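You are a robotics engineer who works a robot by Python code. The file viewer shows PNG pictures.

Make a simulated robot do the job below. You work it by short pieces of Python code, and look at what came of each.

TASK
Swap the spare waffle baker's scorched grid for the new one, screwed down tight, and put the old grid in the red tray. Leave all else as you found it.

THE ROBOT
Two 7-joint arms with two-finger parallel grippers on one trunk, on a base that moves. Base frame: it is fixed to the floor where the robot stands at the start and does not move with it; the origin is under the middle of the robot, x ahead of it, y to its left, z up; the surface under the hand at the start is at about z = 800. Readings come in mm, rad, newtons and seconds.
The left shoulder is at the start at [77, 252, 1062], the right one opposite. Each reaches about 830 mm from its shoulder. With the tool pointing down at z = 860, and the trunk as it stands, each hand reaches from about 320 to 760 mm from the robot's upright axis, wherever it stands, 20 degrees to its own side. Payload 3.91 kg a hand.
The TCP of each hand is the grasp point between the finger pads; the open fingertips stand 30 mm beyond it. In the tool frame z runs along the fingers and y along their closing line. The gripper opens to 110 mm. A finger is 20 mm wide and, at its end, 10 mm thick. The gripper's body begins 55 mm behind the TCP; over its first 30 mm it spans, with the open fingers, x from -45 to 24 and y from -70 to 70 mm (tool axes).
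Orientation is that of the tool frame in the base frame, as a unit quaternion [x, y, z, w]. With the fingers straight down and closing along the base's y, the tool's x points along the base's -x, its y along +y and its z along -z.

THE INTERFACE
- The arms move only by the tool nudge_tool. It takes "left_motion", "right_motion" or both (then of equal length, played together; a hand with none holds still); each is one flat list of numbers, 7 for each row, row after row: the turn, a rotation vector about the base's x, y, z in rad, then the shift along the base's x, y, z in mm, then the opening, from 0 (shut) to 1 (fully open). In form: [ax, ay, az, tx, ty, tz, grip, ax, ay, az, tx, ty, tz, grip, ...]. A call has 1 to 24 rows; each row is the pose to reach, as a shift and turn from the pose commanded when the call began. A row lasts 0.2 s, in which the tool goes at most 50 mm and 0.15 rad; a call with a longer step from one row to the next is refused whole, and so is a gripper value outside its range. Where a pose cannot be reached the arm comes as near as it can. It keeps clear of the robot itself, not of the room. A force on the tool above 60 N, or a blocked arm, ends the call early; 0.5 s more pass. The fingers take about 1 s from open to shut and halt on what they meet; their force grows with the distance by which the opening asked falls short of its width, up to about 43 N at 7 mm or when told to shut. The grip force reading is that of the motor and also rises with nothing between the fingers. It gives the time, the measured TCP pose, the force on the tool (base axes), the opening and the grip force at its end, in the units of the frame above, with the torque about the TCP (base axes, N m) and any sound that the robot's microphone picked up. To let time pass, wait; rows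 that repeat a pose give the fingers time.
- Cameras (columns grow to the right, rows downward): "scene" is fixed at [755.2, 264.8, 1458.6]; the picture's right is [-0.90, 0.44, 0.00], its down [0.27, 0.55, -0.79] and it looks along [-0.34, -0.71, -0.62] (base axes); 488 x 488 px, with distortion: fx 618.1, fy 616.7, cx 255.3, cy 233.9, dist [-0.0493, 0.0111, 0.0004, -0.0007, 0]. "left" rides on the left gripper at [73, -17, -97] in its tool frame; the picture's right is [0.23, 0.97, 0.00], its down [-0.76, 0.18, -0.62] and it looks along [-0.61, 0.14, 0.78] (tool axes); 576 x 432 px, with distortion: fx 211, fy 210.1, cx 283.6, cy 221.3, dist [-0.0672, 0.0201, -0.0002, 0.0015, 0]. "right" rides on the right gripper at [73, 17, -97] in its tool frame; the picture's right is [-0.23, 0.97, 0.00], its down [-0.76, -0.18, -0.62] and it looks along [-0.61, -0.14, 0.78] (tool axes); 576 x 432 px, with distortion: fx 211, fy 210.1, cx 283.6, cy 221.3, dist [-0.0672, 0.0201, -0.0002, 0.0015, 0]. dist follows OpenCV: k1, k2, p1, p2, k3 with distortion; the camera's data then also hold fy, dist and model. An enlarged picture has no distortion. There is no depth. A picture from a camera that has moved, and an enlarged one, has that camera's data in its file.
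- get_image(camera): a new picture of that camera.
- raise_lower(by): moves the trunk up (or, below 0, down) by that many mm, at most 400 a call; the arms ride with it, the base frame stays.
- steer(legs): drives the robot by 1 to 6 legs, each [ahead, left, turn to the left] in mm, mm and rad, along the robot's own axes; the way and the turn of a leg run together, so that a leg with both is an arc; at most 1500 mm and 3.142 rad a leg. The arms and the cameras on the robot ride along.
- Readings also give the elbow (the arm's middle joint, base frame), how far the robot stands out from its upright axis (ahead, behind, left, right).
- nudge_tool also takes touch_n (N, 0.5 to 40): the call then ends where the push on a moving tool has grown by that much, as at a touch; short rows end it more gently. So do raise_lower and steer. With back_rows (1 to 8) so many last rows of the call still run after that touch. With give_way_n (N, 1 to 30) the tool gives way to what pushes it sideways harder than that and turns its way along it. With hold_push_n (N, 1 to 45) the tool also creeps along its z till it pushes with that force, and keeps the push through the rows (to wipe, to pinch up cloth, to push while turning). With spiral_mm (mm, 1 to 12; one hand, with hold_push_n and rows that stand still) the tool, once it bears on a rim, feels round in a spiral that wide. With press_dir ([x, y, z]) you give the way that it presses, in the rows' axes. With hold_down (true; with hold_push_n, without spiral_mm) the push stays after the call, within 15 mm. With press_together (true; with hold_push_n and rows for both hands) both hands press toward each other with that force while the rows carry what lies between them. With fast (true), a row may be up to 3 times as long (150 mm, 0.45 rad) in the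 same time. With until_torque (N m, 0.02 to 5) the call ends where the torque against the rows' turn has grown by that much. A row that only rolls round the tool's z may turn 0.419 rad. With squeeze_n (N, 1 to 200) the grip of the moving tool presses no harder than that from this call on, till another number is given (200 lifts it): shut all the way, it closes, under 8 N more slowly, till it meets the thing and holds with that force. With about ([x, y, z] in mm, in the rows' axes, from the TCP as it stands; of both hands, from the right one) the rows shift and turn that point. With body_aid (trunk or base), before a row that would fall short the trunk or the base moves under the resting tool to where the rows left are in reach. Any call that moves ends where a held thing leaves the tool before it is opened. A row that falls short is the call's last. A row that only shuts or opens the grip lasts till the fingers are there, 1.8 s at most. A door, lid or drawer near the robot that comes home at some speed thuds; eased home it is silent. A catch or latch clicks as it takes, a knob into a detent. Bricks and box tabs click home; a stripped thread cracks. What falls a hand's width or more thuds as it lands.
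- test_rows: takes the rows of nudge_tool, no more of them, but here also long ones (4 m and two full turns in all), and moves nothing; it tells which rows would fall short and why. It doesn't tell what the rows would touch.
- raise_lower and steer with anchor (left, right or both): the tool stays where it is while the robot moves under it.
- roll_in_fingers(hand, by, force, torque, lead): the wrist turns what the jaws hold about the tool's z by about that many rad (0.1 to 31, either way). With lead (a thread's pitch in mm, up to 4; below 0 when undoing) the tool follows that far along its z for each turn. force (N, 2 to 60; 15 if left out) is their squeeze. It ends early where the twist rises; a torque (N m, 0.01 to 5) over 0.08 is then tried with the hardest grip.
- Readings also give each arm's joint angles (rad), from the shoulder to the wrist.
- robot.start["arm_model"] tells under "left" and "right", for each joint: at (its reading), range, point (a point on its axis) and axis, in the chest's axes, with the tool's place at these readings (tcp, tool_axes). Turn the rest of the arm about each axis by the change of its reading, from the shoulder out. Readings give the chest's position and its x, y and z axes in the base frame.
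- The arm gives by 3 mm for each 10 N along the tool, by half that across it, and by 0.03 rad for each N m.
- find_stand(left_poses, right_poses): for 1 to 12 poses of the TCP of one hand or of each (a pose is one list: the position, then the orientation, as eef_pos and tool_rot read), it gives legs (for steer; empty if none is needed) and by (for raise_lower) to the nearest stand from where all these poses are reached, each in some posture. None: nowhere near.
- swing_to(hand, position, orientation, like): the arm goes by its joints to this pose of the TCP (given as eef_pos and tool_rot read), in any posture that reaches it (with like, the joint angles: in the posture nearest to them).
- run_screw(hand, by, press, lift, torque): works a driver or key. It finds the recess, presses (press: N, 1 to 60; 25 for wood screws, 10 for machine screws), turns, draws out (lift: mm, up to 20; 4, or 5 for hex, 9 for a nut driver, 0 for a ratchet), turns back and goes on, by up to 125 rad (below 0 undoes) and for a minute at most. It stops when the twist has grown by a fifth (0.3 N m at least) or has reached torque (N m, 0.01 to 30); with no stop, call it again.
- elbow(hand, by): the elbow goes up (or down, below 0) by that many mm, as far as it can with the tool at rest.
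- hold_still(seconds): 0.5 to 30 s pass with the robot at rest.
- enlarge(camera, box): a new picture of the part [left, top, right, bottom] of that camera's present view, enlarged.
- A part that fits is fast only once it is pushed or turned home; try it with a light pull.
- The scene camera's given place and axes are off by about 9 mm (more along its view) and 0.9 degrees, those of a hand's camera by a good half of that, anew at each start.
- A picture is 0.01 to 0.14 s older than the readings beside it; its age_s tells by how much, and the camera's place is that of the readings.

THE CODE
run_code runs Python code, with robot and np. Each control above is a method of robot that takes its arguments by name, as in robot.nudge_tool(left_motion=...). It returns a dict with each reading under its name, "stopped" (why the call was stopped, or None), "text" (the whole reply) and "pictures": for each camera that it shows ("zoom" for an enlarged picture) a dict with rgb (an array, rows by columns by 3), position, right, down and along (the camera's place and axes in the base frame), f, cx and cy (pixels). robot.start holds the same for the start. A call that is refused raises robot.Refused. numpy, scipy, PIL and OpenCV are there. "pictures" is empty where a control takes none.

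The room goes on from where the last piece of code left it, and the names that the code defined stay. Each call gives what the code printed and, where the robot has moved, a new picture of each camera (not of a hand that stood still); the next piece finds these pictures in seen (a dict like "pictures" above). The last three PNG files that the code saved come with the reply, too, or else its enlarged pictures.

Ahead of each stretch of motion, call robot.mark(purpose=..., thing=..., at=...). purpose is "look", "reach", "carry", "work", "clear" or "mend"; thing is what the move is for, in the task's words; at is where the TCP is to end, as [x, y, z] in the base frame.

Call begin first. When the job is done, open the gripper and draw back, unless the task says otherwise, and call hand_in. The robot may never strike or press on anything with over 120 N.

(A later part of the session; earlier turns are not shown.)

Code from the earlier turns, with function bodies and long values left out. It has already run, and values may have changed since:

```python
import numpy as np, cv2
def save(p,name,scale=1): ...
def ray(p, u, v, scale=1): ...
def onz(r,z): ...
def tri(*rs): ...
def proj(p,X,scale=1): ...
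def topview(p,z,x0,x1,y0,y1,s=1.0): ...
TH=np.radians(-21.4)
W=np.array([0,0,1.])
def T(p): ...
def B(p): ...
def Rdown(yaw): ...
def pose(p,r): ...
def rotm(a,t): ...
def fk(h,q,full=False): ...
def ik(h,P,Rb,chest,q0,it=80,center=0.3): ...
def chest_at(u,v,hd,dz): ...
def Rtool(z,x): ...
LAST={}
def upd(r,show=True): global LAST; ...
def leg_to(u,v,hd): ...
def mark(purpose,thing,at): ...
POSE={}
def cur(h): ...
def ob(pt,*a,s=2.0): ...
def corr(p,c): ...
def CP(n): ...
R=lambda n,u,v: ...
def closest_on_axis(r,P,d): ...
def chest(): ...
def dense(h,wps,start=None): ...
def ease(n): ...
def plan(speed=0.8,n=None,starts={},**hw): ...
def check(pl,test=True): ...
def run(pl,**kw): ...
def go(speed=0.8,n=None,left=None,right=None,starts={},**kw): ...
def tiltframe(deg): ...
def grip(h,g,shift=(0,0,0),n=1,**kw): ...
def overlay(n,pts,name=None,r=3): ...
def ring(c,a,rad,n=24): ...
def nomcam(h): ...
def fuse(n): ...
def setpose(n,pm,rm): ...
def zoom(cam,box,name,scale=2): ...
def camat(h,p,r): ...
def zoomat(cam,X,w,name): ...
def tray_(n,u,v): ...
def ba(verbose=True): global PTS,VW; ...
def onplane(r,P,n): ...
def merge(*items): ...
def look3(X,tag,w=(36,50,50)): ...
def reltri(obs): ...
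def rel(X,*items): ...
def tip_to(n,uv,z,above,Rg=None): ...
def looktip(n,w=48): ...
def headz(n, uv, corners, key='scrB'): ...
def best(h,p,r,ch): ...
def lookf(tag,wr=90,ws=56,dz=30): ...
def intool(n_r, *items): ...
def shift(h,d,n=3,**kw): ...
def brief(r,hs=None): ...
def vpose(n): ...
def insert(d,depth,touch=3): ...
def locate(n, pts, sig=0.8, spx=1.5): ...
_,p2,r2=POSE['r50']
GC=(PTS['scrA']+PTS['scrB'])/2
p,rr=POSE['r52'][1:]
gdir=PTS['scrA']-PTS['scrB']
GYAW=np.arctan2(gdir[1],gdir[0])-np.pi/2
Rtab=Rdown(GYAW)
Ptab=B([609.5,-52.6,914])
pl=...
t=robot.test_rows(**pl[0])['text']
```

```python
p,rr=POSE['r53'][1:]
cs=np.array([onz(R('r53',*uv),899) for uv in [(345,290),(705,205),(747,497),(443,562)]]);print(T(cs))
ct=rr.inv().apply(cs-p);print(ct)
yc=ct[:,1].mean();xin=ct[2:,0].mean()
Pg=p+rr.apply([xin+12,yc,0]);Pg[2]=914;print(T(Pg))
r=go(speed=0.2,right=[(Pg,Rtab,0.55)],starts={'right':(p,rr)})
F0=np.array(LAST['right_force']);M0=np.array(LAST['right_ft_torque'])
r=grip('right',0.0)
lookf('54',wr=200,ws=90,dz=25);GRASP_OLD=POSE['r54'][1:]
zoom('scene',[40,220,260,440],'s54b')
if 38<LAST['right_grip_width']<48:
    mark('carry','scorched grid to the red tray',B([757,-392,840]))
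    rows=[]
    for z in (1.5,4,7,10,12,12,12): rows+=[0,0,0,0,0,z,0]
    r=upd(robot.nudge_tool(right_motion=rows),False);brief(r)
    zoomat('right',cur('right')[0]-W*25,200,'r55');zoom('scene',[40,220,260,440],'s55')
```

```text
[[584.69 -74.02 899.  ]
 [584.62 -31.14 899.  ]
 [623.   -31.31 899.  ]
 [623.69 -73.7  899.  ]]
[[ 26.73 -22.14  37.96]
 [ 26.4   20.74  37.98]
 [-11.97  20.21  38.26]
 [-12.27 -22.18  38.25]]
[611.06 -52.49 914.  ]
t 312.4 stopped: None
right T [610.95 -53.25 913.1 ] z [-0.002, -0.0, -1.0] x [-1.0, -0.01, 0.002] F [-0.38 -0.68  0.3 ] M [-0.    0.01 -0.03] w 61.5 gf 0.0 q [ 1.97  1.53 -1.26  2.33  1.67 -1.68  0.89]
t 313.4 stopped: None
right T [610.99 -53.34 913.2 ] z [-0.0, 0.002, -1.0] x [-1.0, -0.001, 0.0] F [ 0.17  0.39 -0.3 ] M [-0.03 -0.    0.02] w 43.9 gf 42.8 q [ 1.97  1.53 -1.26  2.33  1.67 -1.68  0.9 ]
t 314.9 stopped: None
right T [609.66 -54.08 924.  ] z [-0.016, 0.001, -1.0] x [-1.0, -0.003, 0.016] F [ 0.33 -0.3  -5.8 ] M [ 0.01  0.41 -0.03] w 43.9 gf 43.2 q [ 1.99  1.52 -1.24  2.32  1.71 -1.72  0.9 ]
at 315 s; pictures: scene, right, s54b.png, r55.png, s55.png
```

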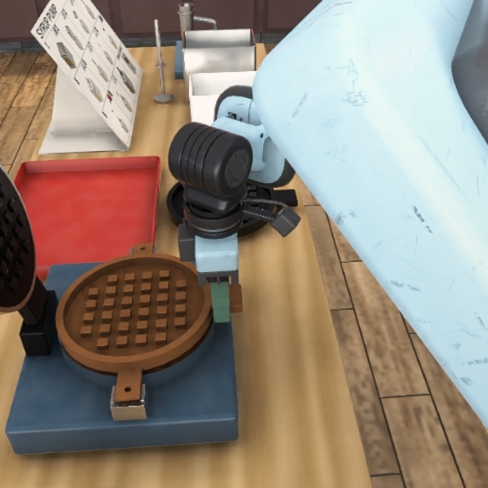

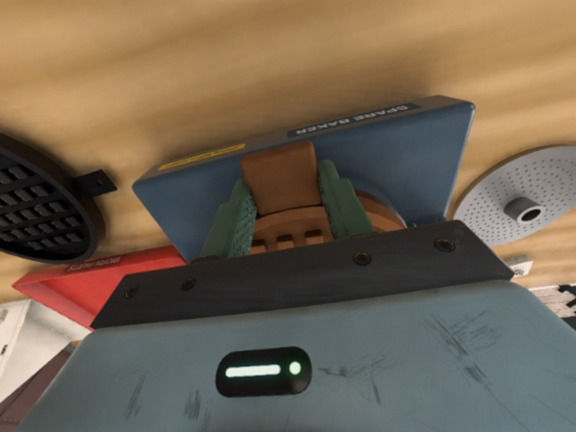

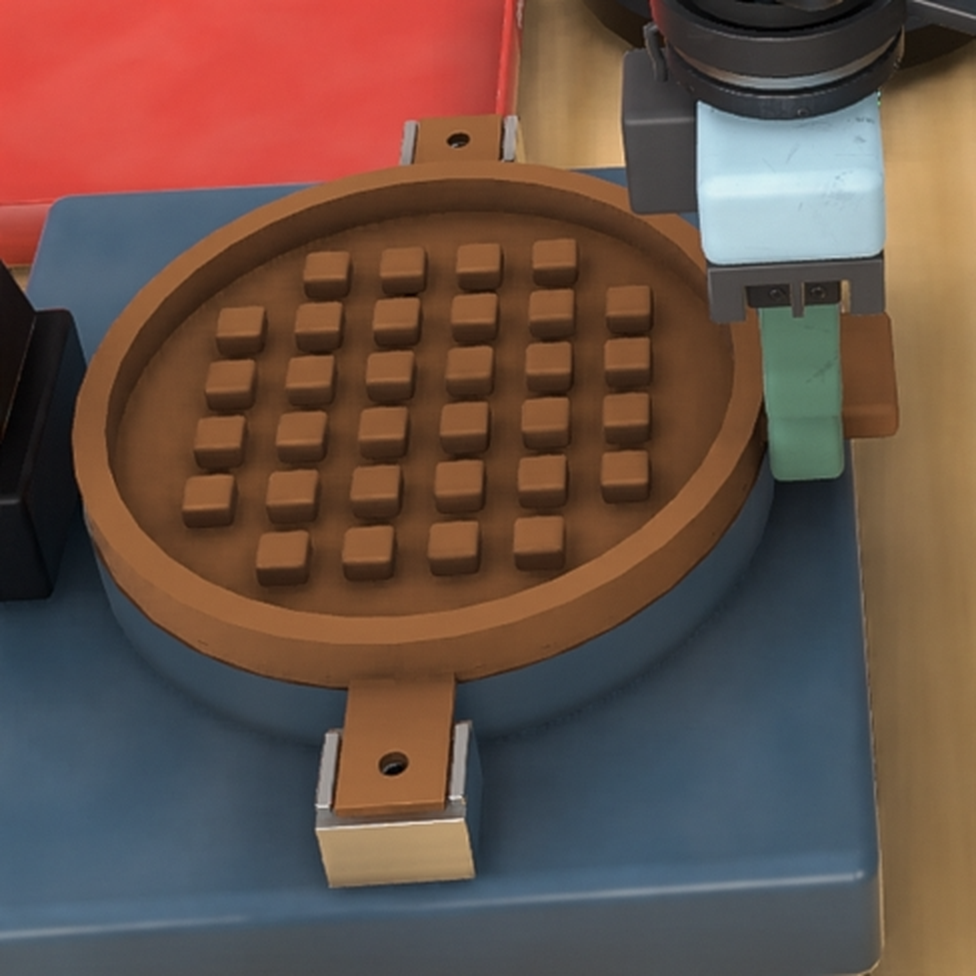

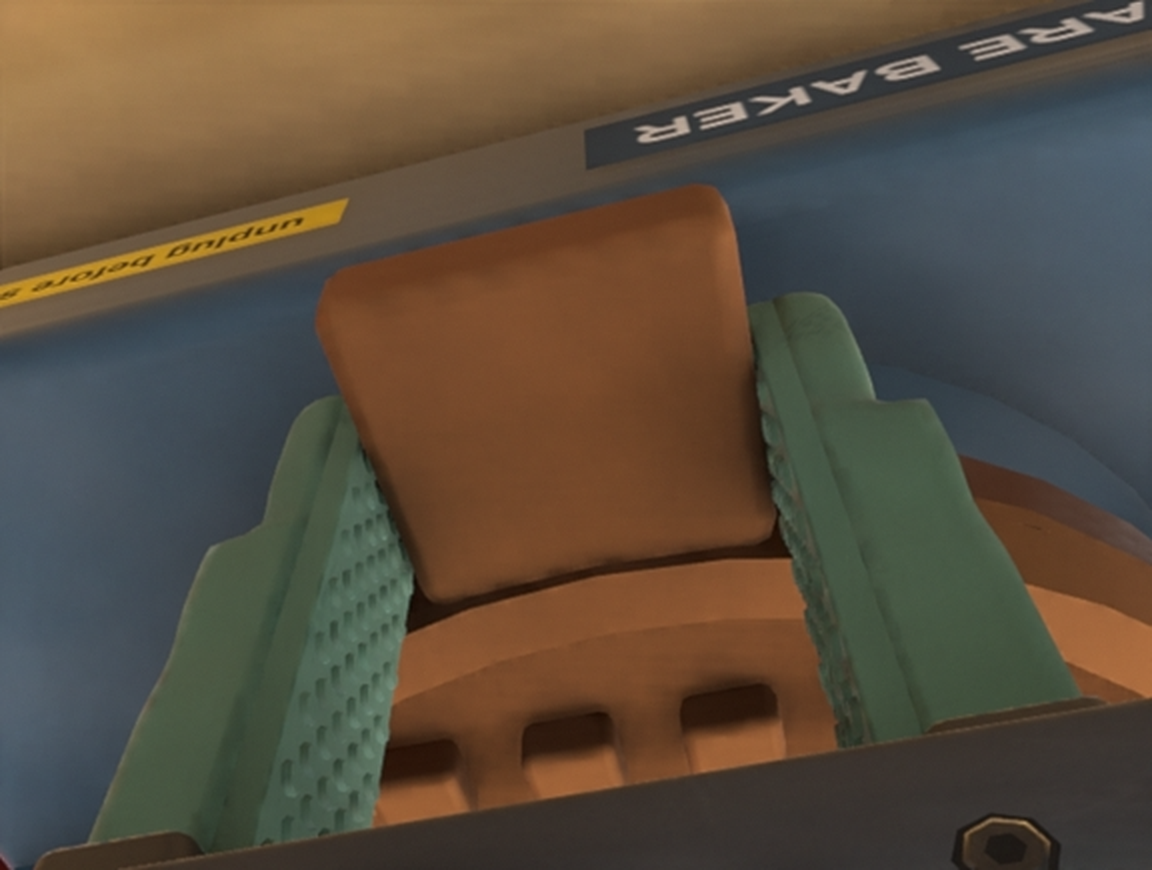

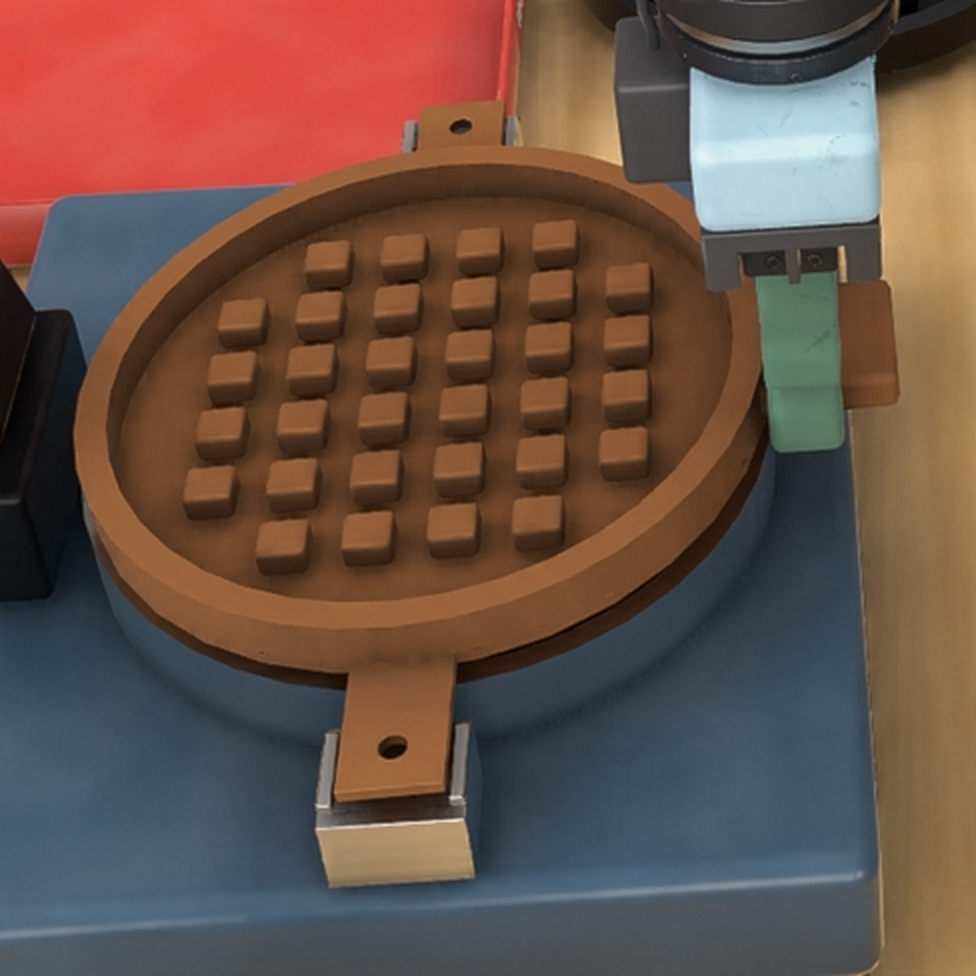

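```python
rows=[]
for z in (2,5,8,9,9,9): rows+=[0,0,0,0,0,z,0]
r=upd(robot.nudge_tool(right_motion=rows),False);brief(r)
zoomat('right',cur('right')[0]-W*25,200,'r56');zoom('scene',[40,220,260,440],'s56')
```

```text
t 316.3 stopped: None
right T [610.35 -53.91 935.7 ] z [-0.01, -0.002, -1.0] x [-1.0, -0.003, 0.01] F [-1.24  0.7  -5.5 ] M [0.02 0.43 0.02] w 43.9 gf 42.6 q [ 2.    1.52 -1.22  2.31  1.73 -1.75  0.9 ]
at 316 s; pictures: scene, right, r56.png, s56.png
```

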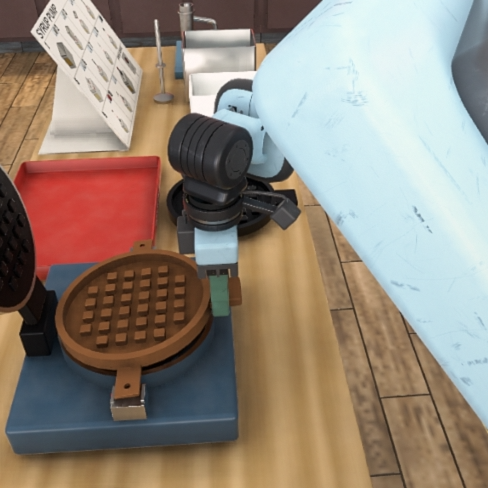

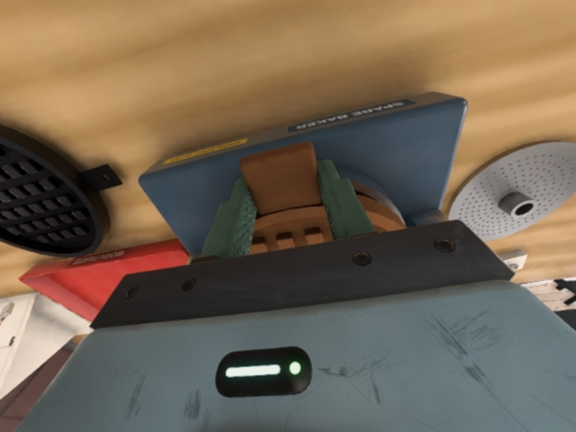

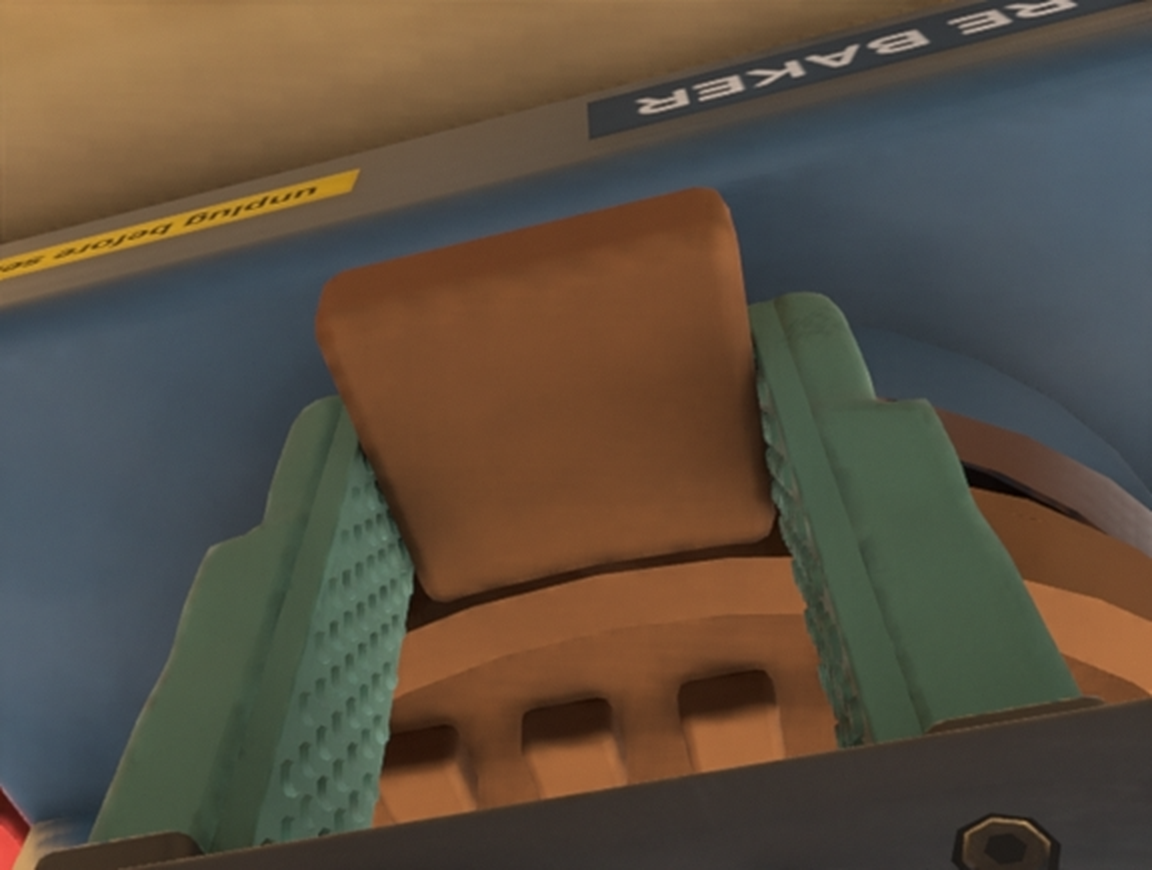

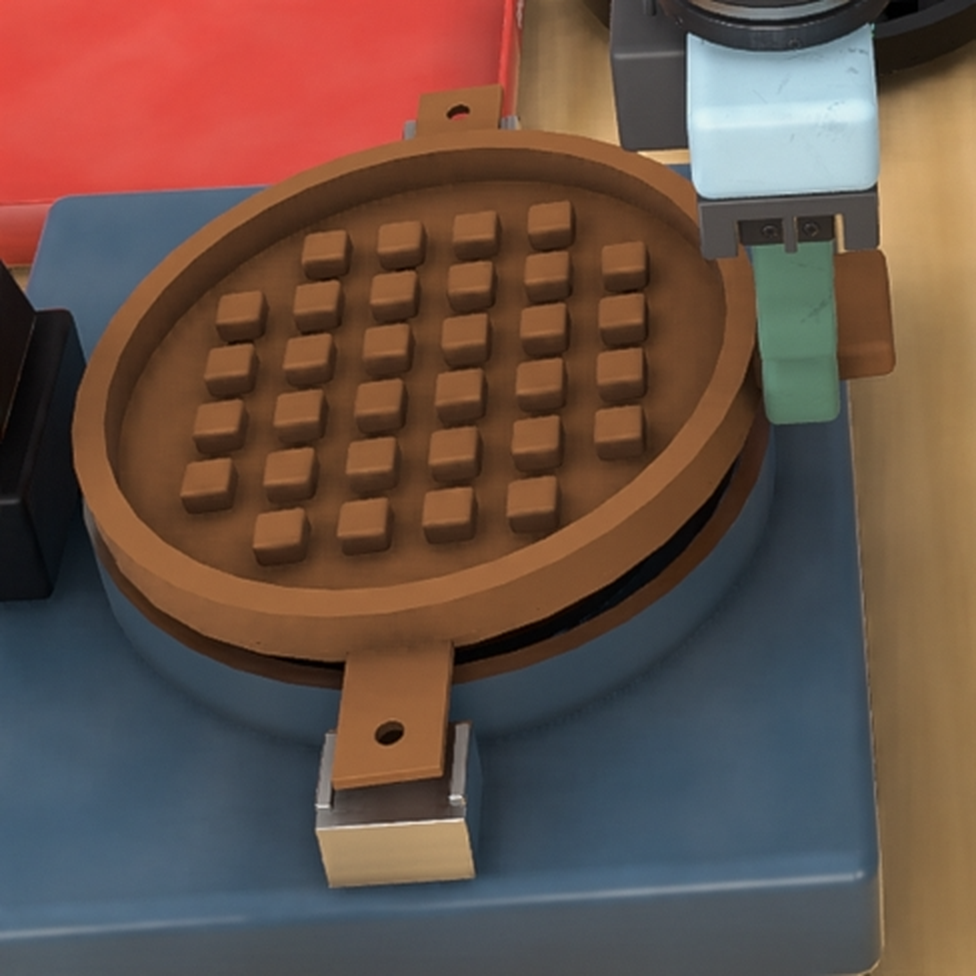

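```python
mark('mend','scorched grid',GRASP_OLD[0])
r=shift('right',-W*20.5,7,touch_n=10)
zoom('scene',[40,220,260,440],'s57')
p,rr=POSE['r53'][1:]
# floor and rim heights from the scene and hand pictures
print('inner rim',T(onz(R('r53',640,579),901)),'outer rim',T(onz(R('r53',615,529),901)),'stud top front',T(onz(R('r53',565,703),898)),T(onz(R('r53',708,676),898)))
for z in (886,888,890): 
    X=onz(R('sB',470,647),z);print(z,np.linalg.norm((X-GC)[:2]))
for z in (900,901,902):
    print(z,[round(np.linalg.norm((onz(R(*o),z)-GC)[:2]),1) for o in (('sB',470,555),('sB',470,505),('sA',430,61),('sA',430,133))])
```

```text
t 318.1 stopped: None
right T [611.11 -53.94 916.5 ] z [0.019, 0.008, -1.0] x [-1.0, -0.003, -0.019] F [-1.59  0.77  2.5 ] M [ 0.22 -0.4  -0.04] w 43.9 gf 43.4 q [ 1.96  1.55 -1.24  2.34  1.67 -1.67  0.89]
inner rim [631.29 -47.48 901.  ] outer rim [622.67 -49.26 901.  ] stud top front [653.05 -63.11 898.  ] [652.79 -40.92 898.  ]
886 93.17870699108326
888 90.8404187931341
890 88.50459345562174
900 [np.float64(93.2), np.float64(102.3), np.float64(88.8), np.float64(97.9)]
901 [np.float64(92.0), np.float64(101.1), np.float64(89.7), np.float64(98.7)]
902 [np.float64(90.8), np.float64(99.9), np.float64(90.5), np.float64(99.6)]
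at 318 s; pictures: scene, right, s57.png
```

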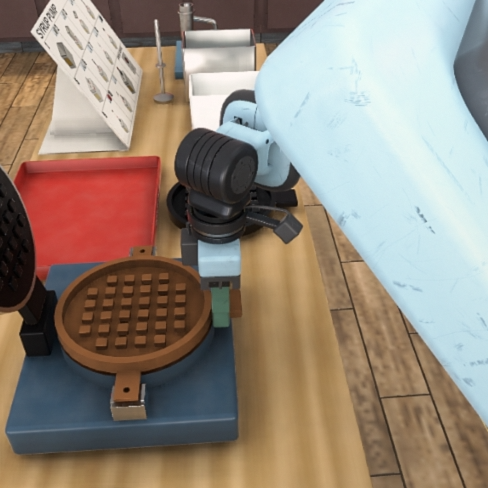

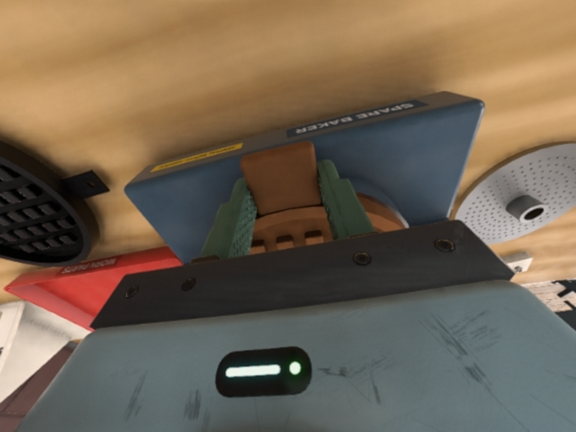

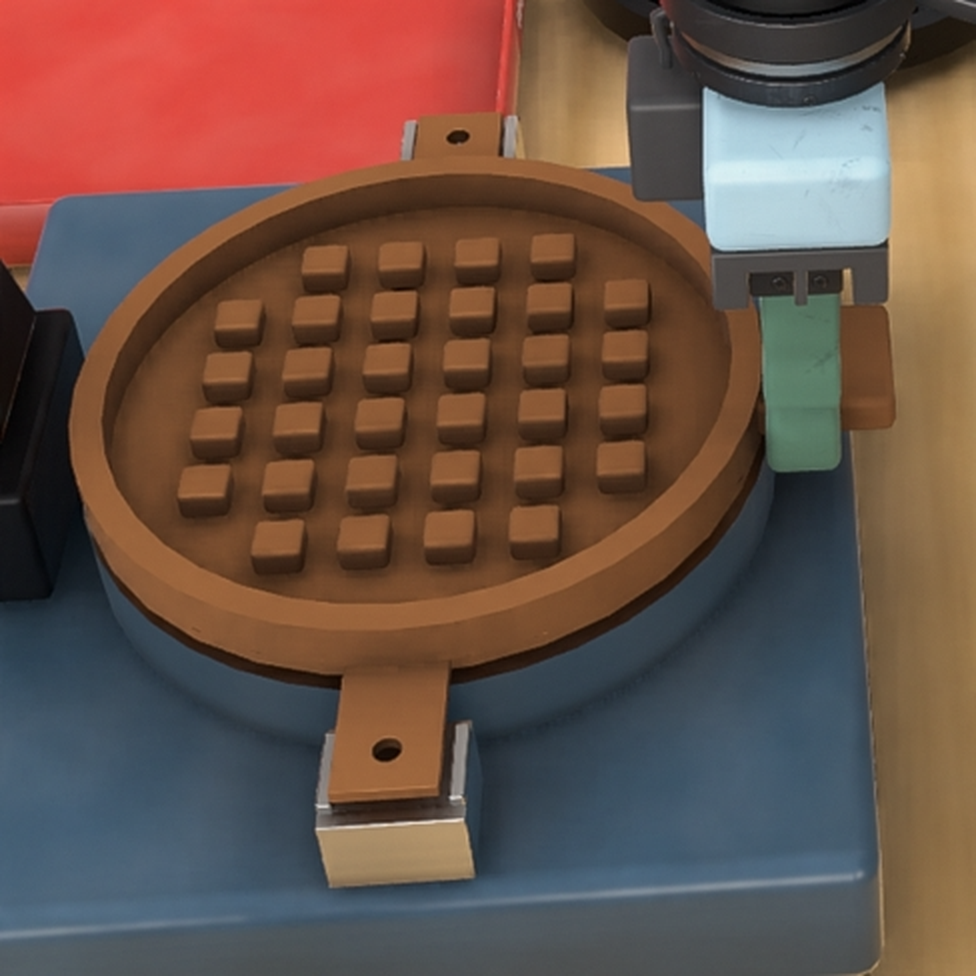

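```python
rows=[]
for t in (0.35,0.75,1,1): rows+=[0,0,0.008*t]+[float(x) for x in B([-1.5,0,-0.6])*t]+[0]
r=upd(robot.nudge_tool(right_motion=rows),False);brief(r)
r=grip('right',0.53)
zoom('scene',[40,220,260,440],'s58');zoomat('right',cur('right')[0]-W*25,200,'r58')
p,rr=POSE['r58'][1:]
Rlen=Rdown(GYAW+np.pi/2);Plen=B([606.8,-52.5,920.5])
pl=plan(speed=0.9,right=[(p+W*22,None),(p+W*32,Rdown(GYAW+0.4)),(Plen+W*22,Rdown(GYAW+1.3)),(Plen+W*18,Rlen)],starts={'right':(p,rr)});check(pl,False)
mark('reach','scorched grid',Plen)
r=run(pl)
lookf('59',wr=200,ws=90,dz=40)
```

```text
t 318.9 stopped: None
right T [611.82 -54.09 916.1 ] z [0.025, 0.007, -1.0] x [-1.0, -0.001, -0.025] F [ 0.51 -0.76  2.8 ] M [ 0.22 -0.4  -0.25] w 43.9 gf 42.7 q [ 1.96  1.55 -1.24  2.34  1.66 -1.67  0.9 ]
t 320.1 stopped: None
right T [612.28 -54.45 916.6 ] z [0.025, 0.007, -1.0] x [-1.0, -0.001, -0.025] F [-0.79 -0.74 -0.3 ] M [-0.01 -0.02  0.04] w 58.7 gf 0.1 q [ 1.96  1.55 -1.24  2.34  1.66 -1.67  0.89]
right 15 rows; margin 0.18 err 0.0 [ 2.02  1.53 -1.22  2.33  1.73 -1.75 -0.66] [ 400.2  -273.96 1069.73]
t 323.3 stopped: None
right T [604.86 -53.6  935.6 ] z [0.0, -0.032, -0.999] x [0.014, -0.999, 0.032] F [-0.78 -0.2  -0.3 ] M [-0.01 -0.02  0.01] w 58.7 gf 0.0 q [ 1.9   1.52 -1.1   2.34  1.71 -1.77 -0.65]
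at 323 s; pictures: scene, right, r58.png, r59.png, s59.png
```

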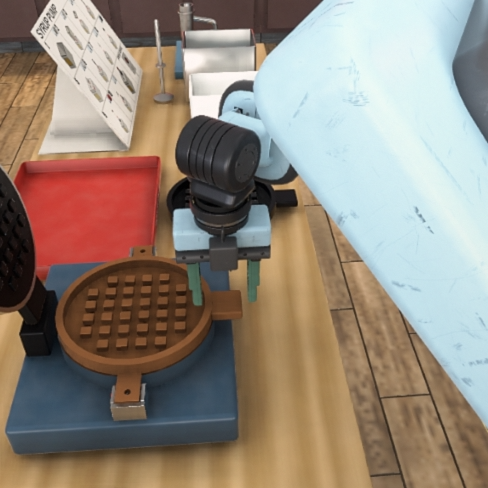

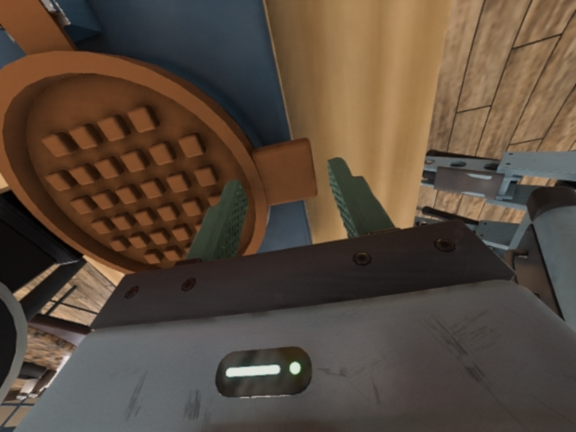

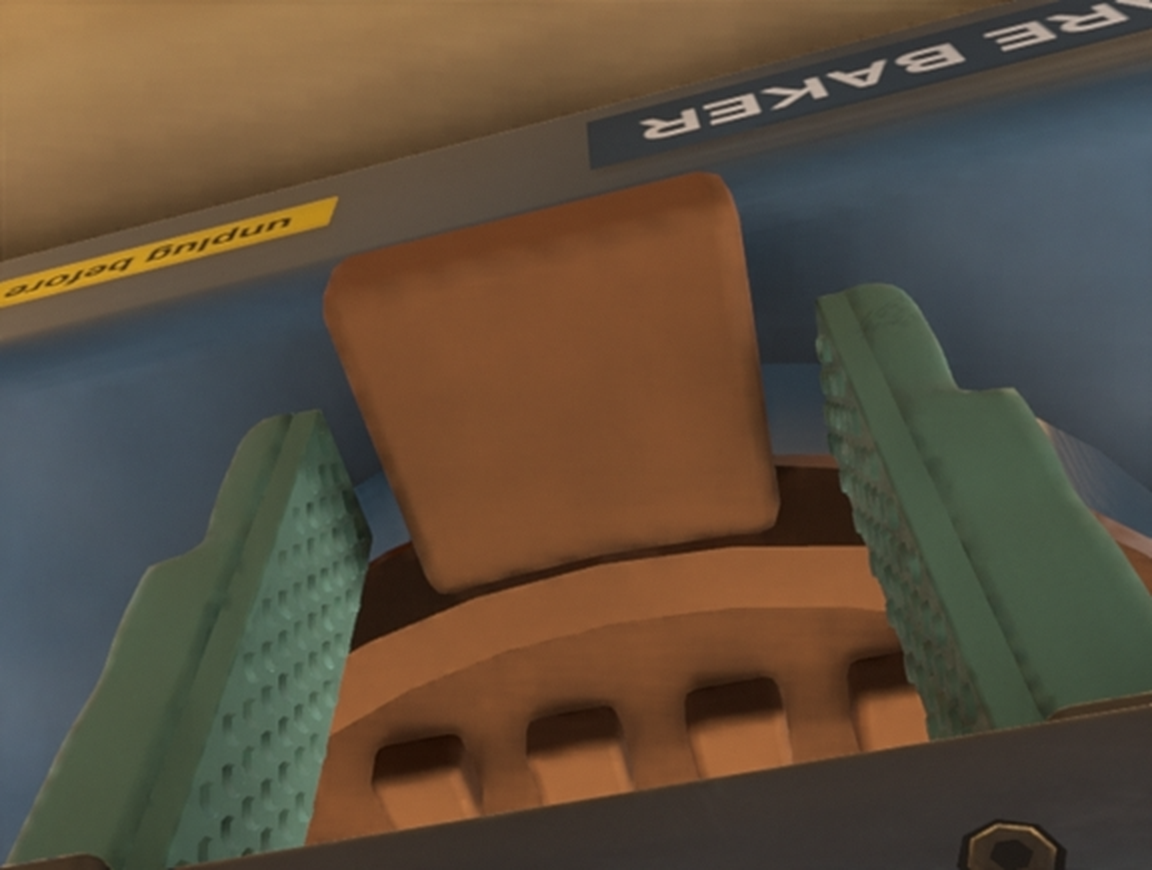

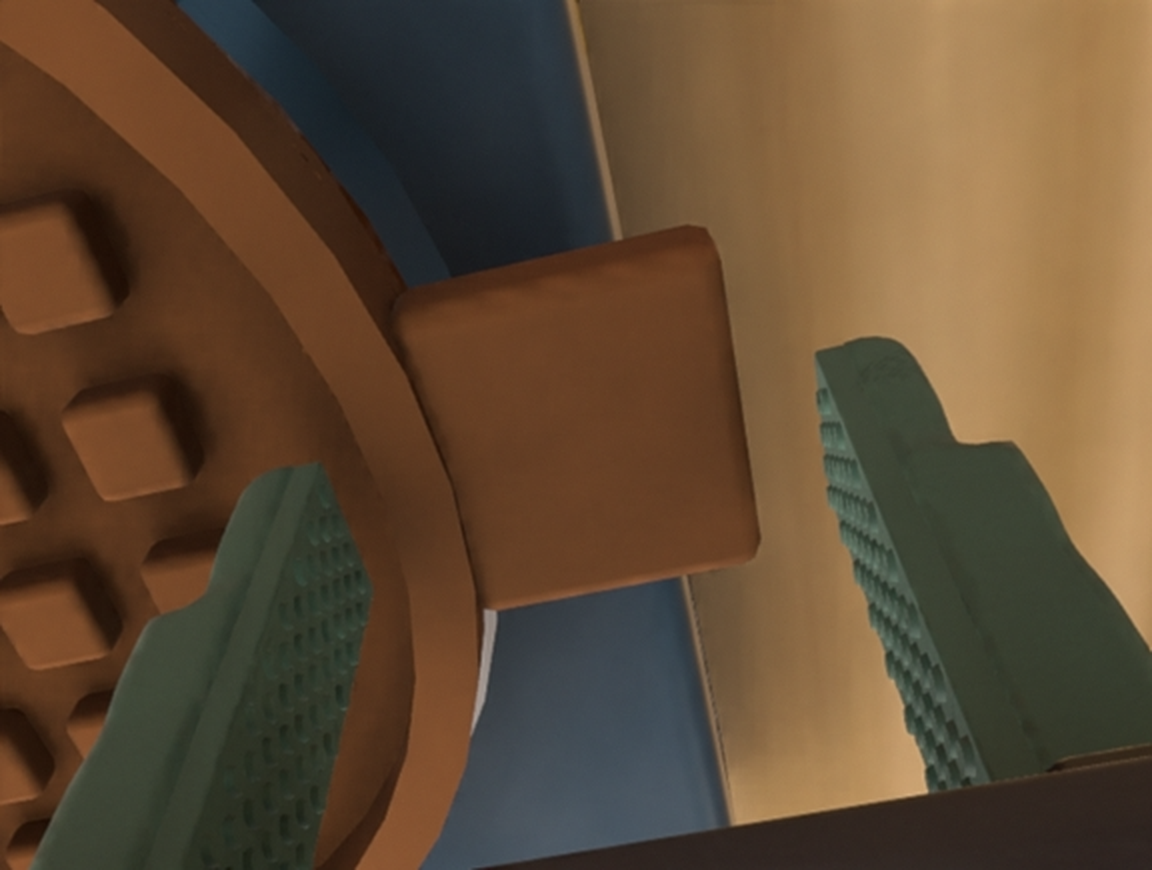

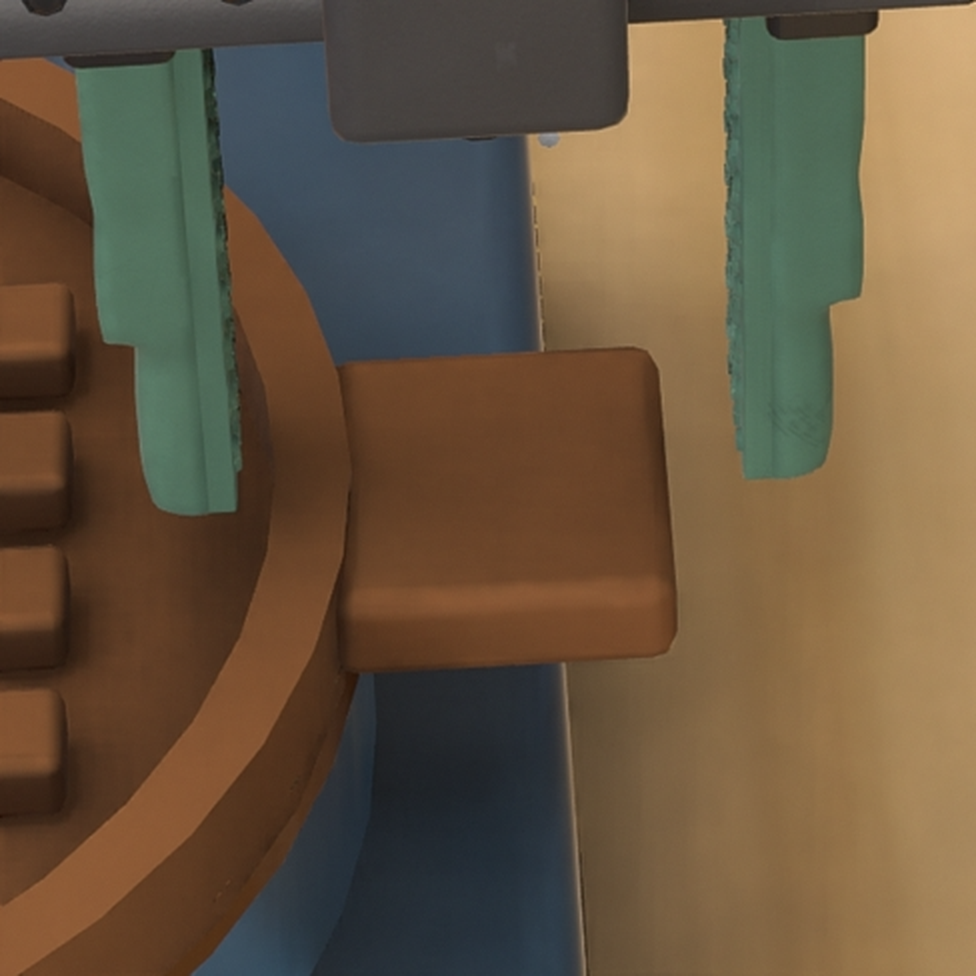

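```python
zoom('scene',[40,220,260,440],'s59b')
p,rr=POSE['r59'][1:]
for nm,a,b in (('outer -v',(714,262),(652,356)),('outer +v',(752,552),(667,585)),('inner +v',(486,606),(350,596))):
    X,e=intool('r59',('r59',a,(9.9,0,30),(567,408)),('s59',b,(-9.9,0,30),(491,495)));print(nm,T(p+rr.apply(X)),e)
print(T(onz(R('r59',385,505),902)),T(onz(R('r59',740,410),897)))
```

```text
outer -v [584.44 -74.45 898.03] [0.5, 0.5]
outer +v [584.92 -34.79 897.93] [0.67, 0.67]
inner +v [622.41 -34.83 899.05] [0.7, 0.7]
[630.34 -54.27 902.  ] [583.63 -55.03 897.  ]
at 323 s; pictures: s59b.png
```

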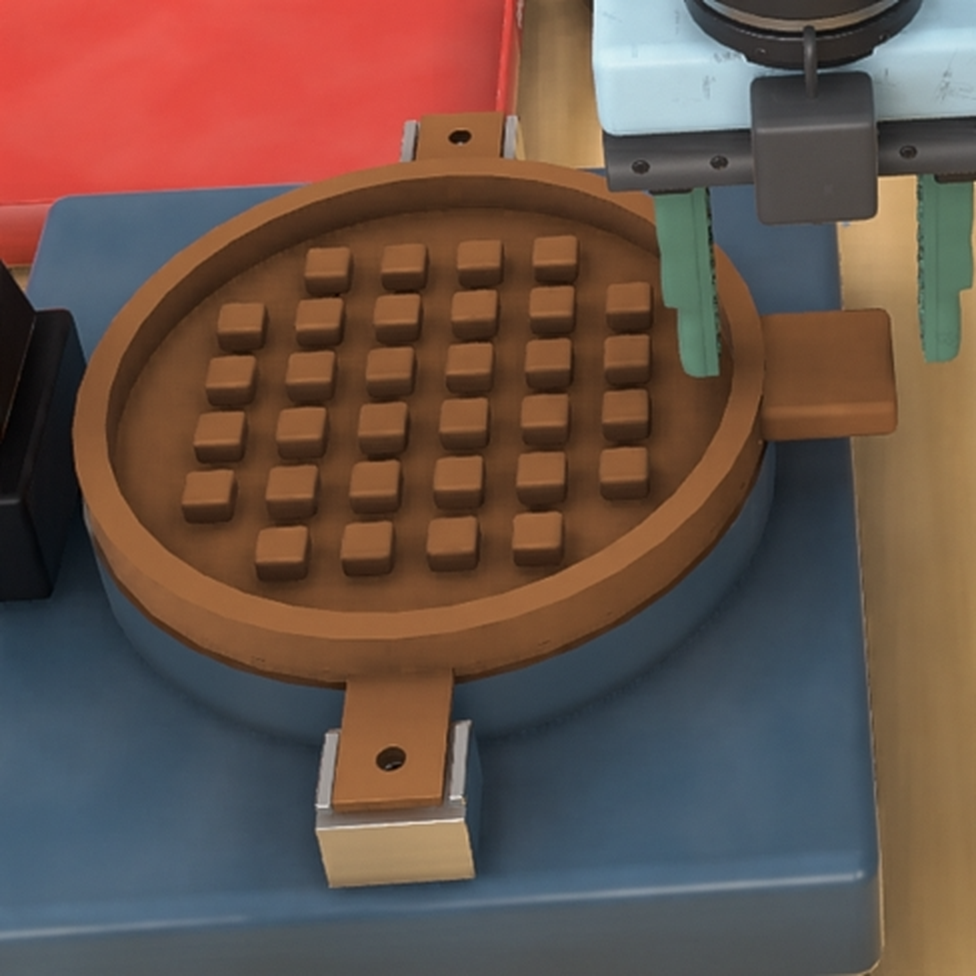

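```python
print('tray',[T(onz(R('sL',*uv),832)) for uv in [(93,84),(608,62),(586,397),(60,152)]],T(onz(R('r2',947,826),832)),T(onz(R('r2',160,754),832)),T(onz(R('l3',95,329),832)))
Rlen=Rdown(GYAW+np.pi/2-0.003);Plen=B([607,-54.3,920.5])
r=go(speed=0.12,right=[(Plen+W*9,Rlen),(Plen,Rlen)],starts={'right':(p,rr)},touch_n=5)
r=grip('right',0.0)
lookf('60',wr=200,ws=90,dz=25);GRASP_OLD=POSE['r60'][1:]
if 43<LAST['right_grip_width']<51:
    mark('carry','scorched grid to the red tray',B([760,-340,848]))
    rows=[]
    for z in (1.5,4,8,12,16,18,18,18): rows+=[0,0,0,0,0,z,0]
    r=upd(robot.nudge_tool(right_motion=rows),False);brief(r)
    zoomat('right',cur('right')[0]-W*25,200,'r61');zoom('scene',[40,220,260,440],'s61')
```

```text
tray [array([ 991.23, -549.55,  832.  ]), array([ 720.08, -551.91,  832.  ]), array([ 715.28, -263.16,  832.  ]), array([ 992.76, -482.91,  832.  ])] [ 718.96 -228.95  832.  ] [ 724.08 -553.2   832.  ] [ 984.24 -227.11  832.  ]
t 324.7 stopped: stopped in row 4 (right hand): the force on the tool changed by as much as was asked; the commanded pose now lies on the row's line, as far along as the tool got
right T [607.64 -54.66 928.2 ] z [0.006, -0.006, -1.0] x [0.006, -1.0, 0.006] F [0.37 0.15 0.9 ] M [ 0.03 -0.07 -0.03] w 58.7 gf 0.0 q [ 1.88  1.53 -1.11  2.34  1.7  -1.72 -0.67]
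  > stopped in row 4 (right hand): the force on the tool changed by as much as was asked; the commanded pose now lies on the row's line, as far along as the tool got
t 325.6 stopped: None
right T [607.39 -54.86 928.3 ] z [0.006, 0.005, -1.0] x [0.001, -1.0, -0.005] F [0.28 0.11 0.9 ] M [-0.01 -0.   -0.04] w 47.1 gf 42.9 q [ 1.88  1.54 -1.11  2.33  1.71 -1.72 -0.67]
t 327.3 stopped: None
right T [607.5  -53.21 945.4 ] z [0.017, 0.0, -1.0] x [0.013, -1.0, -0.0] F [ 0.26 -0.65 -3.3 ] M [0.02 0.15 0.05] w 46.9 gf 42.5 q [ 1.9   1.53 -1.07  2.33  1.74 -1.76 -0.66]
at 327 s; pictures: scene, right, s60.png, r61.png, s61.png
```

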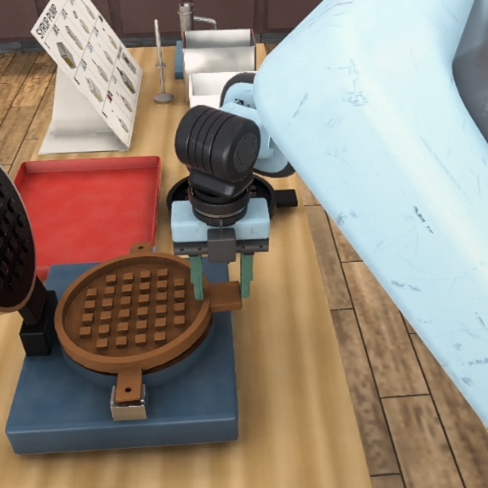

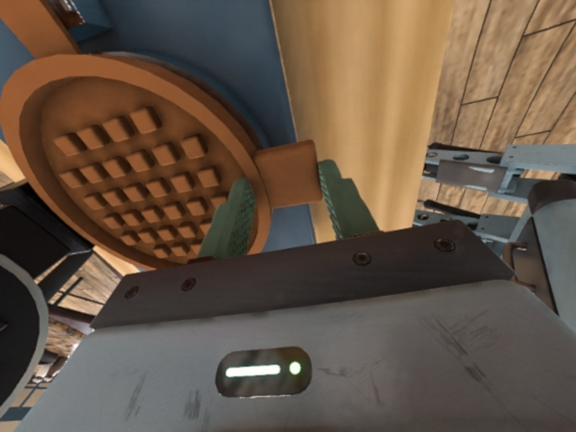

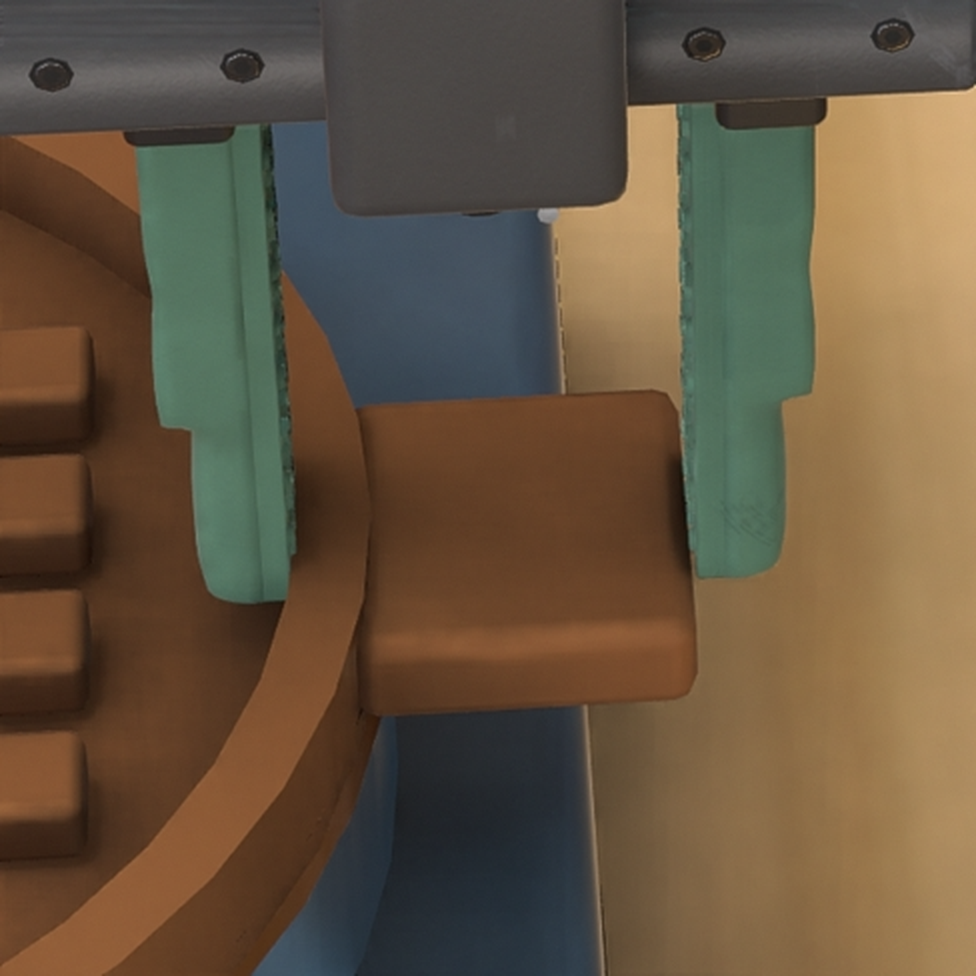

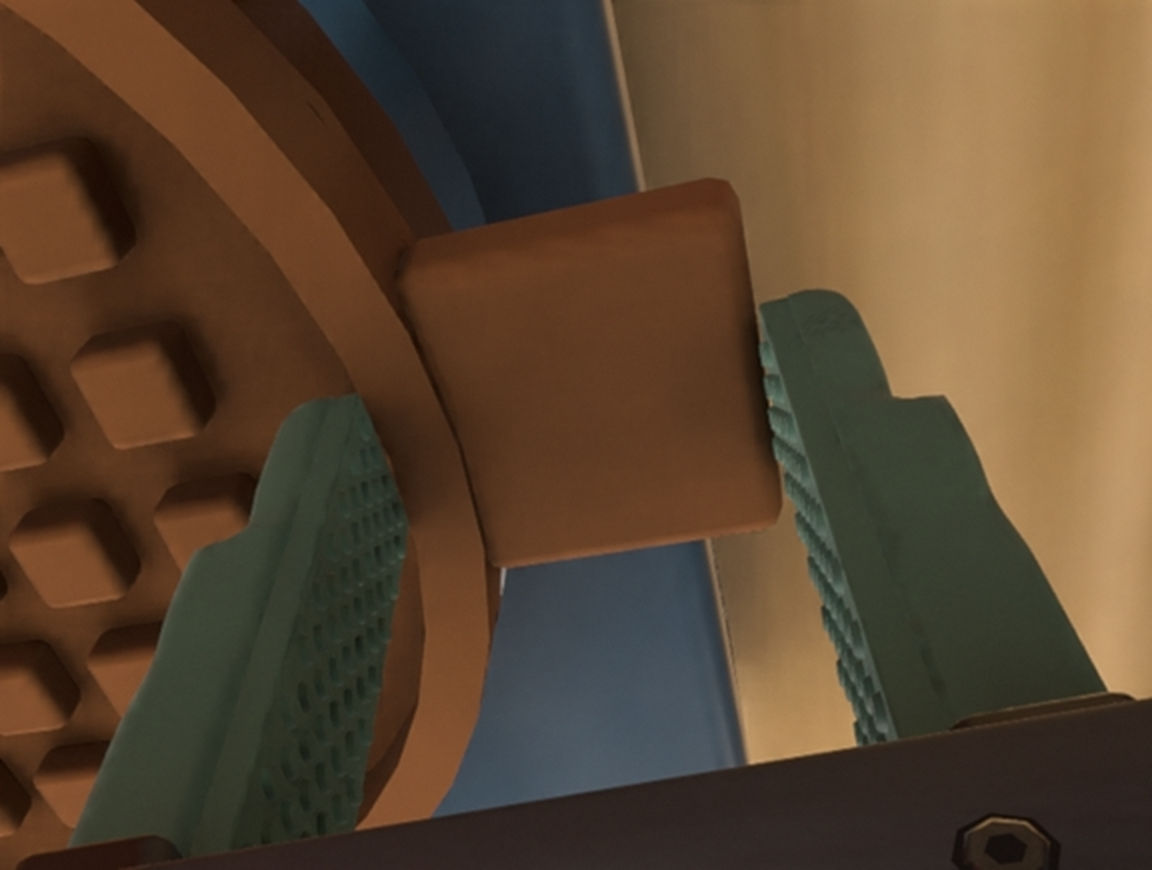

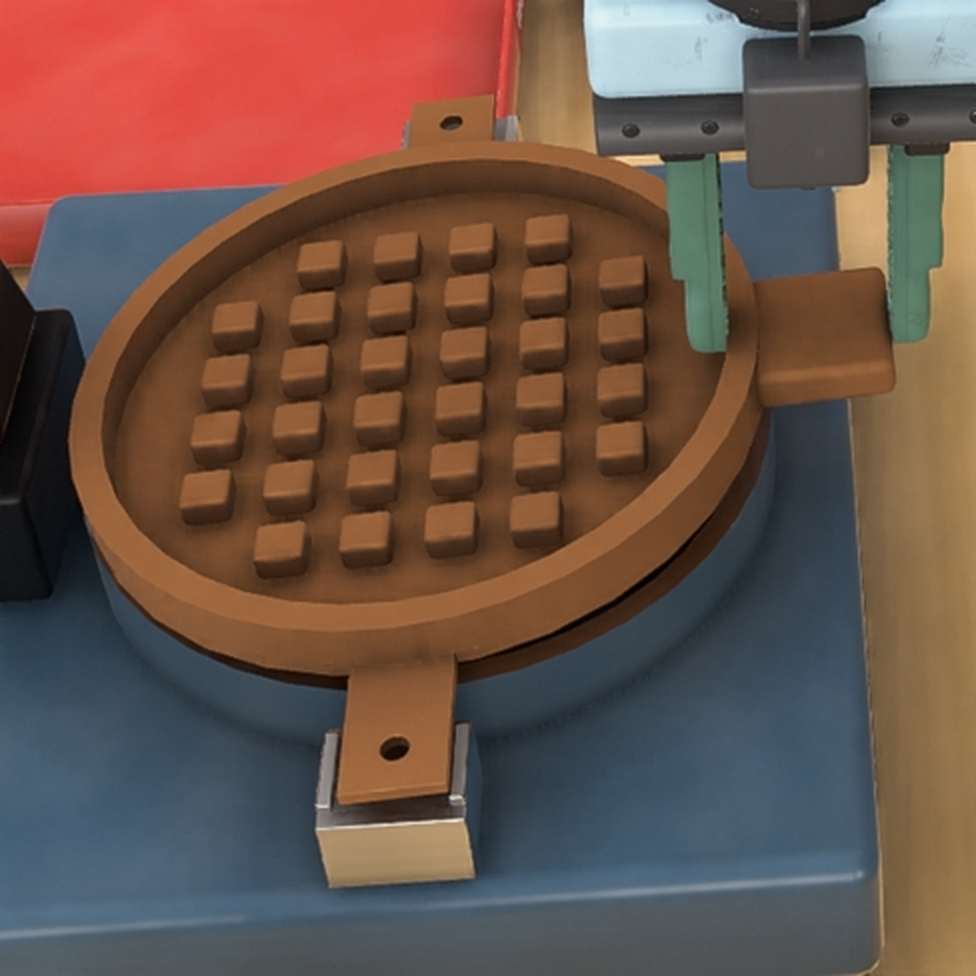

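```python
mark('mend','scorched grid',GRASP_OLD[0])
r=shift('right',-W*17.5,6,touch_n=8)
zoom('scene',[40,220,260,440],'s62b');lookf('62',wr=130,ws=70,dz=28)
```

```text
t 329.0 stopped: stopped in row 6 (right hand): the force on the tool changed by as much as was asked; the commanded pose now lies on the row's line, as far along as the tool got
right T [605.52 -54.2  933.1 ] z [0.026, -0.001, -1.0] x [0.008, -1.0, 0.001] F [-0.82 -0.11 -2.6 ] M [-0.03  0.18 -0.05] w 46.7 gf 43.3 q [ 1.87  1.55 -1.09  2.35  1.71 -1.72 -0.66]
  > stopped in row 6 (right hand): the force on the tool changed by as much as was asked; the commanded pose now lies on the row's line, as far along as the tool got
at 329 s; pictures: scene, right, s62b.png, r62.png, s62.png
```

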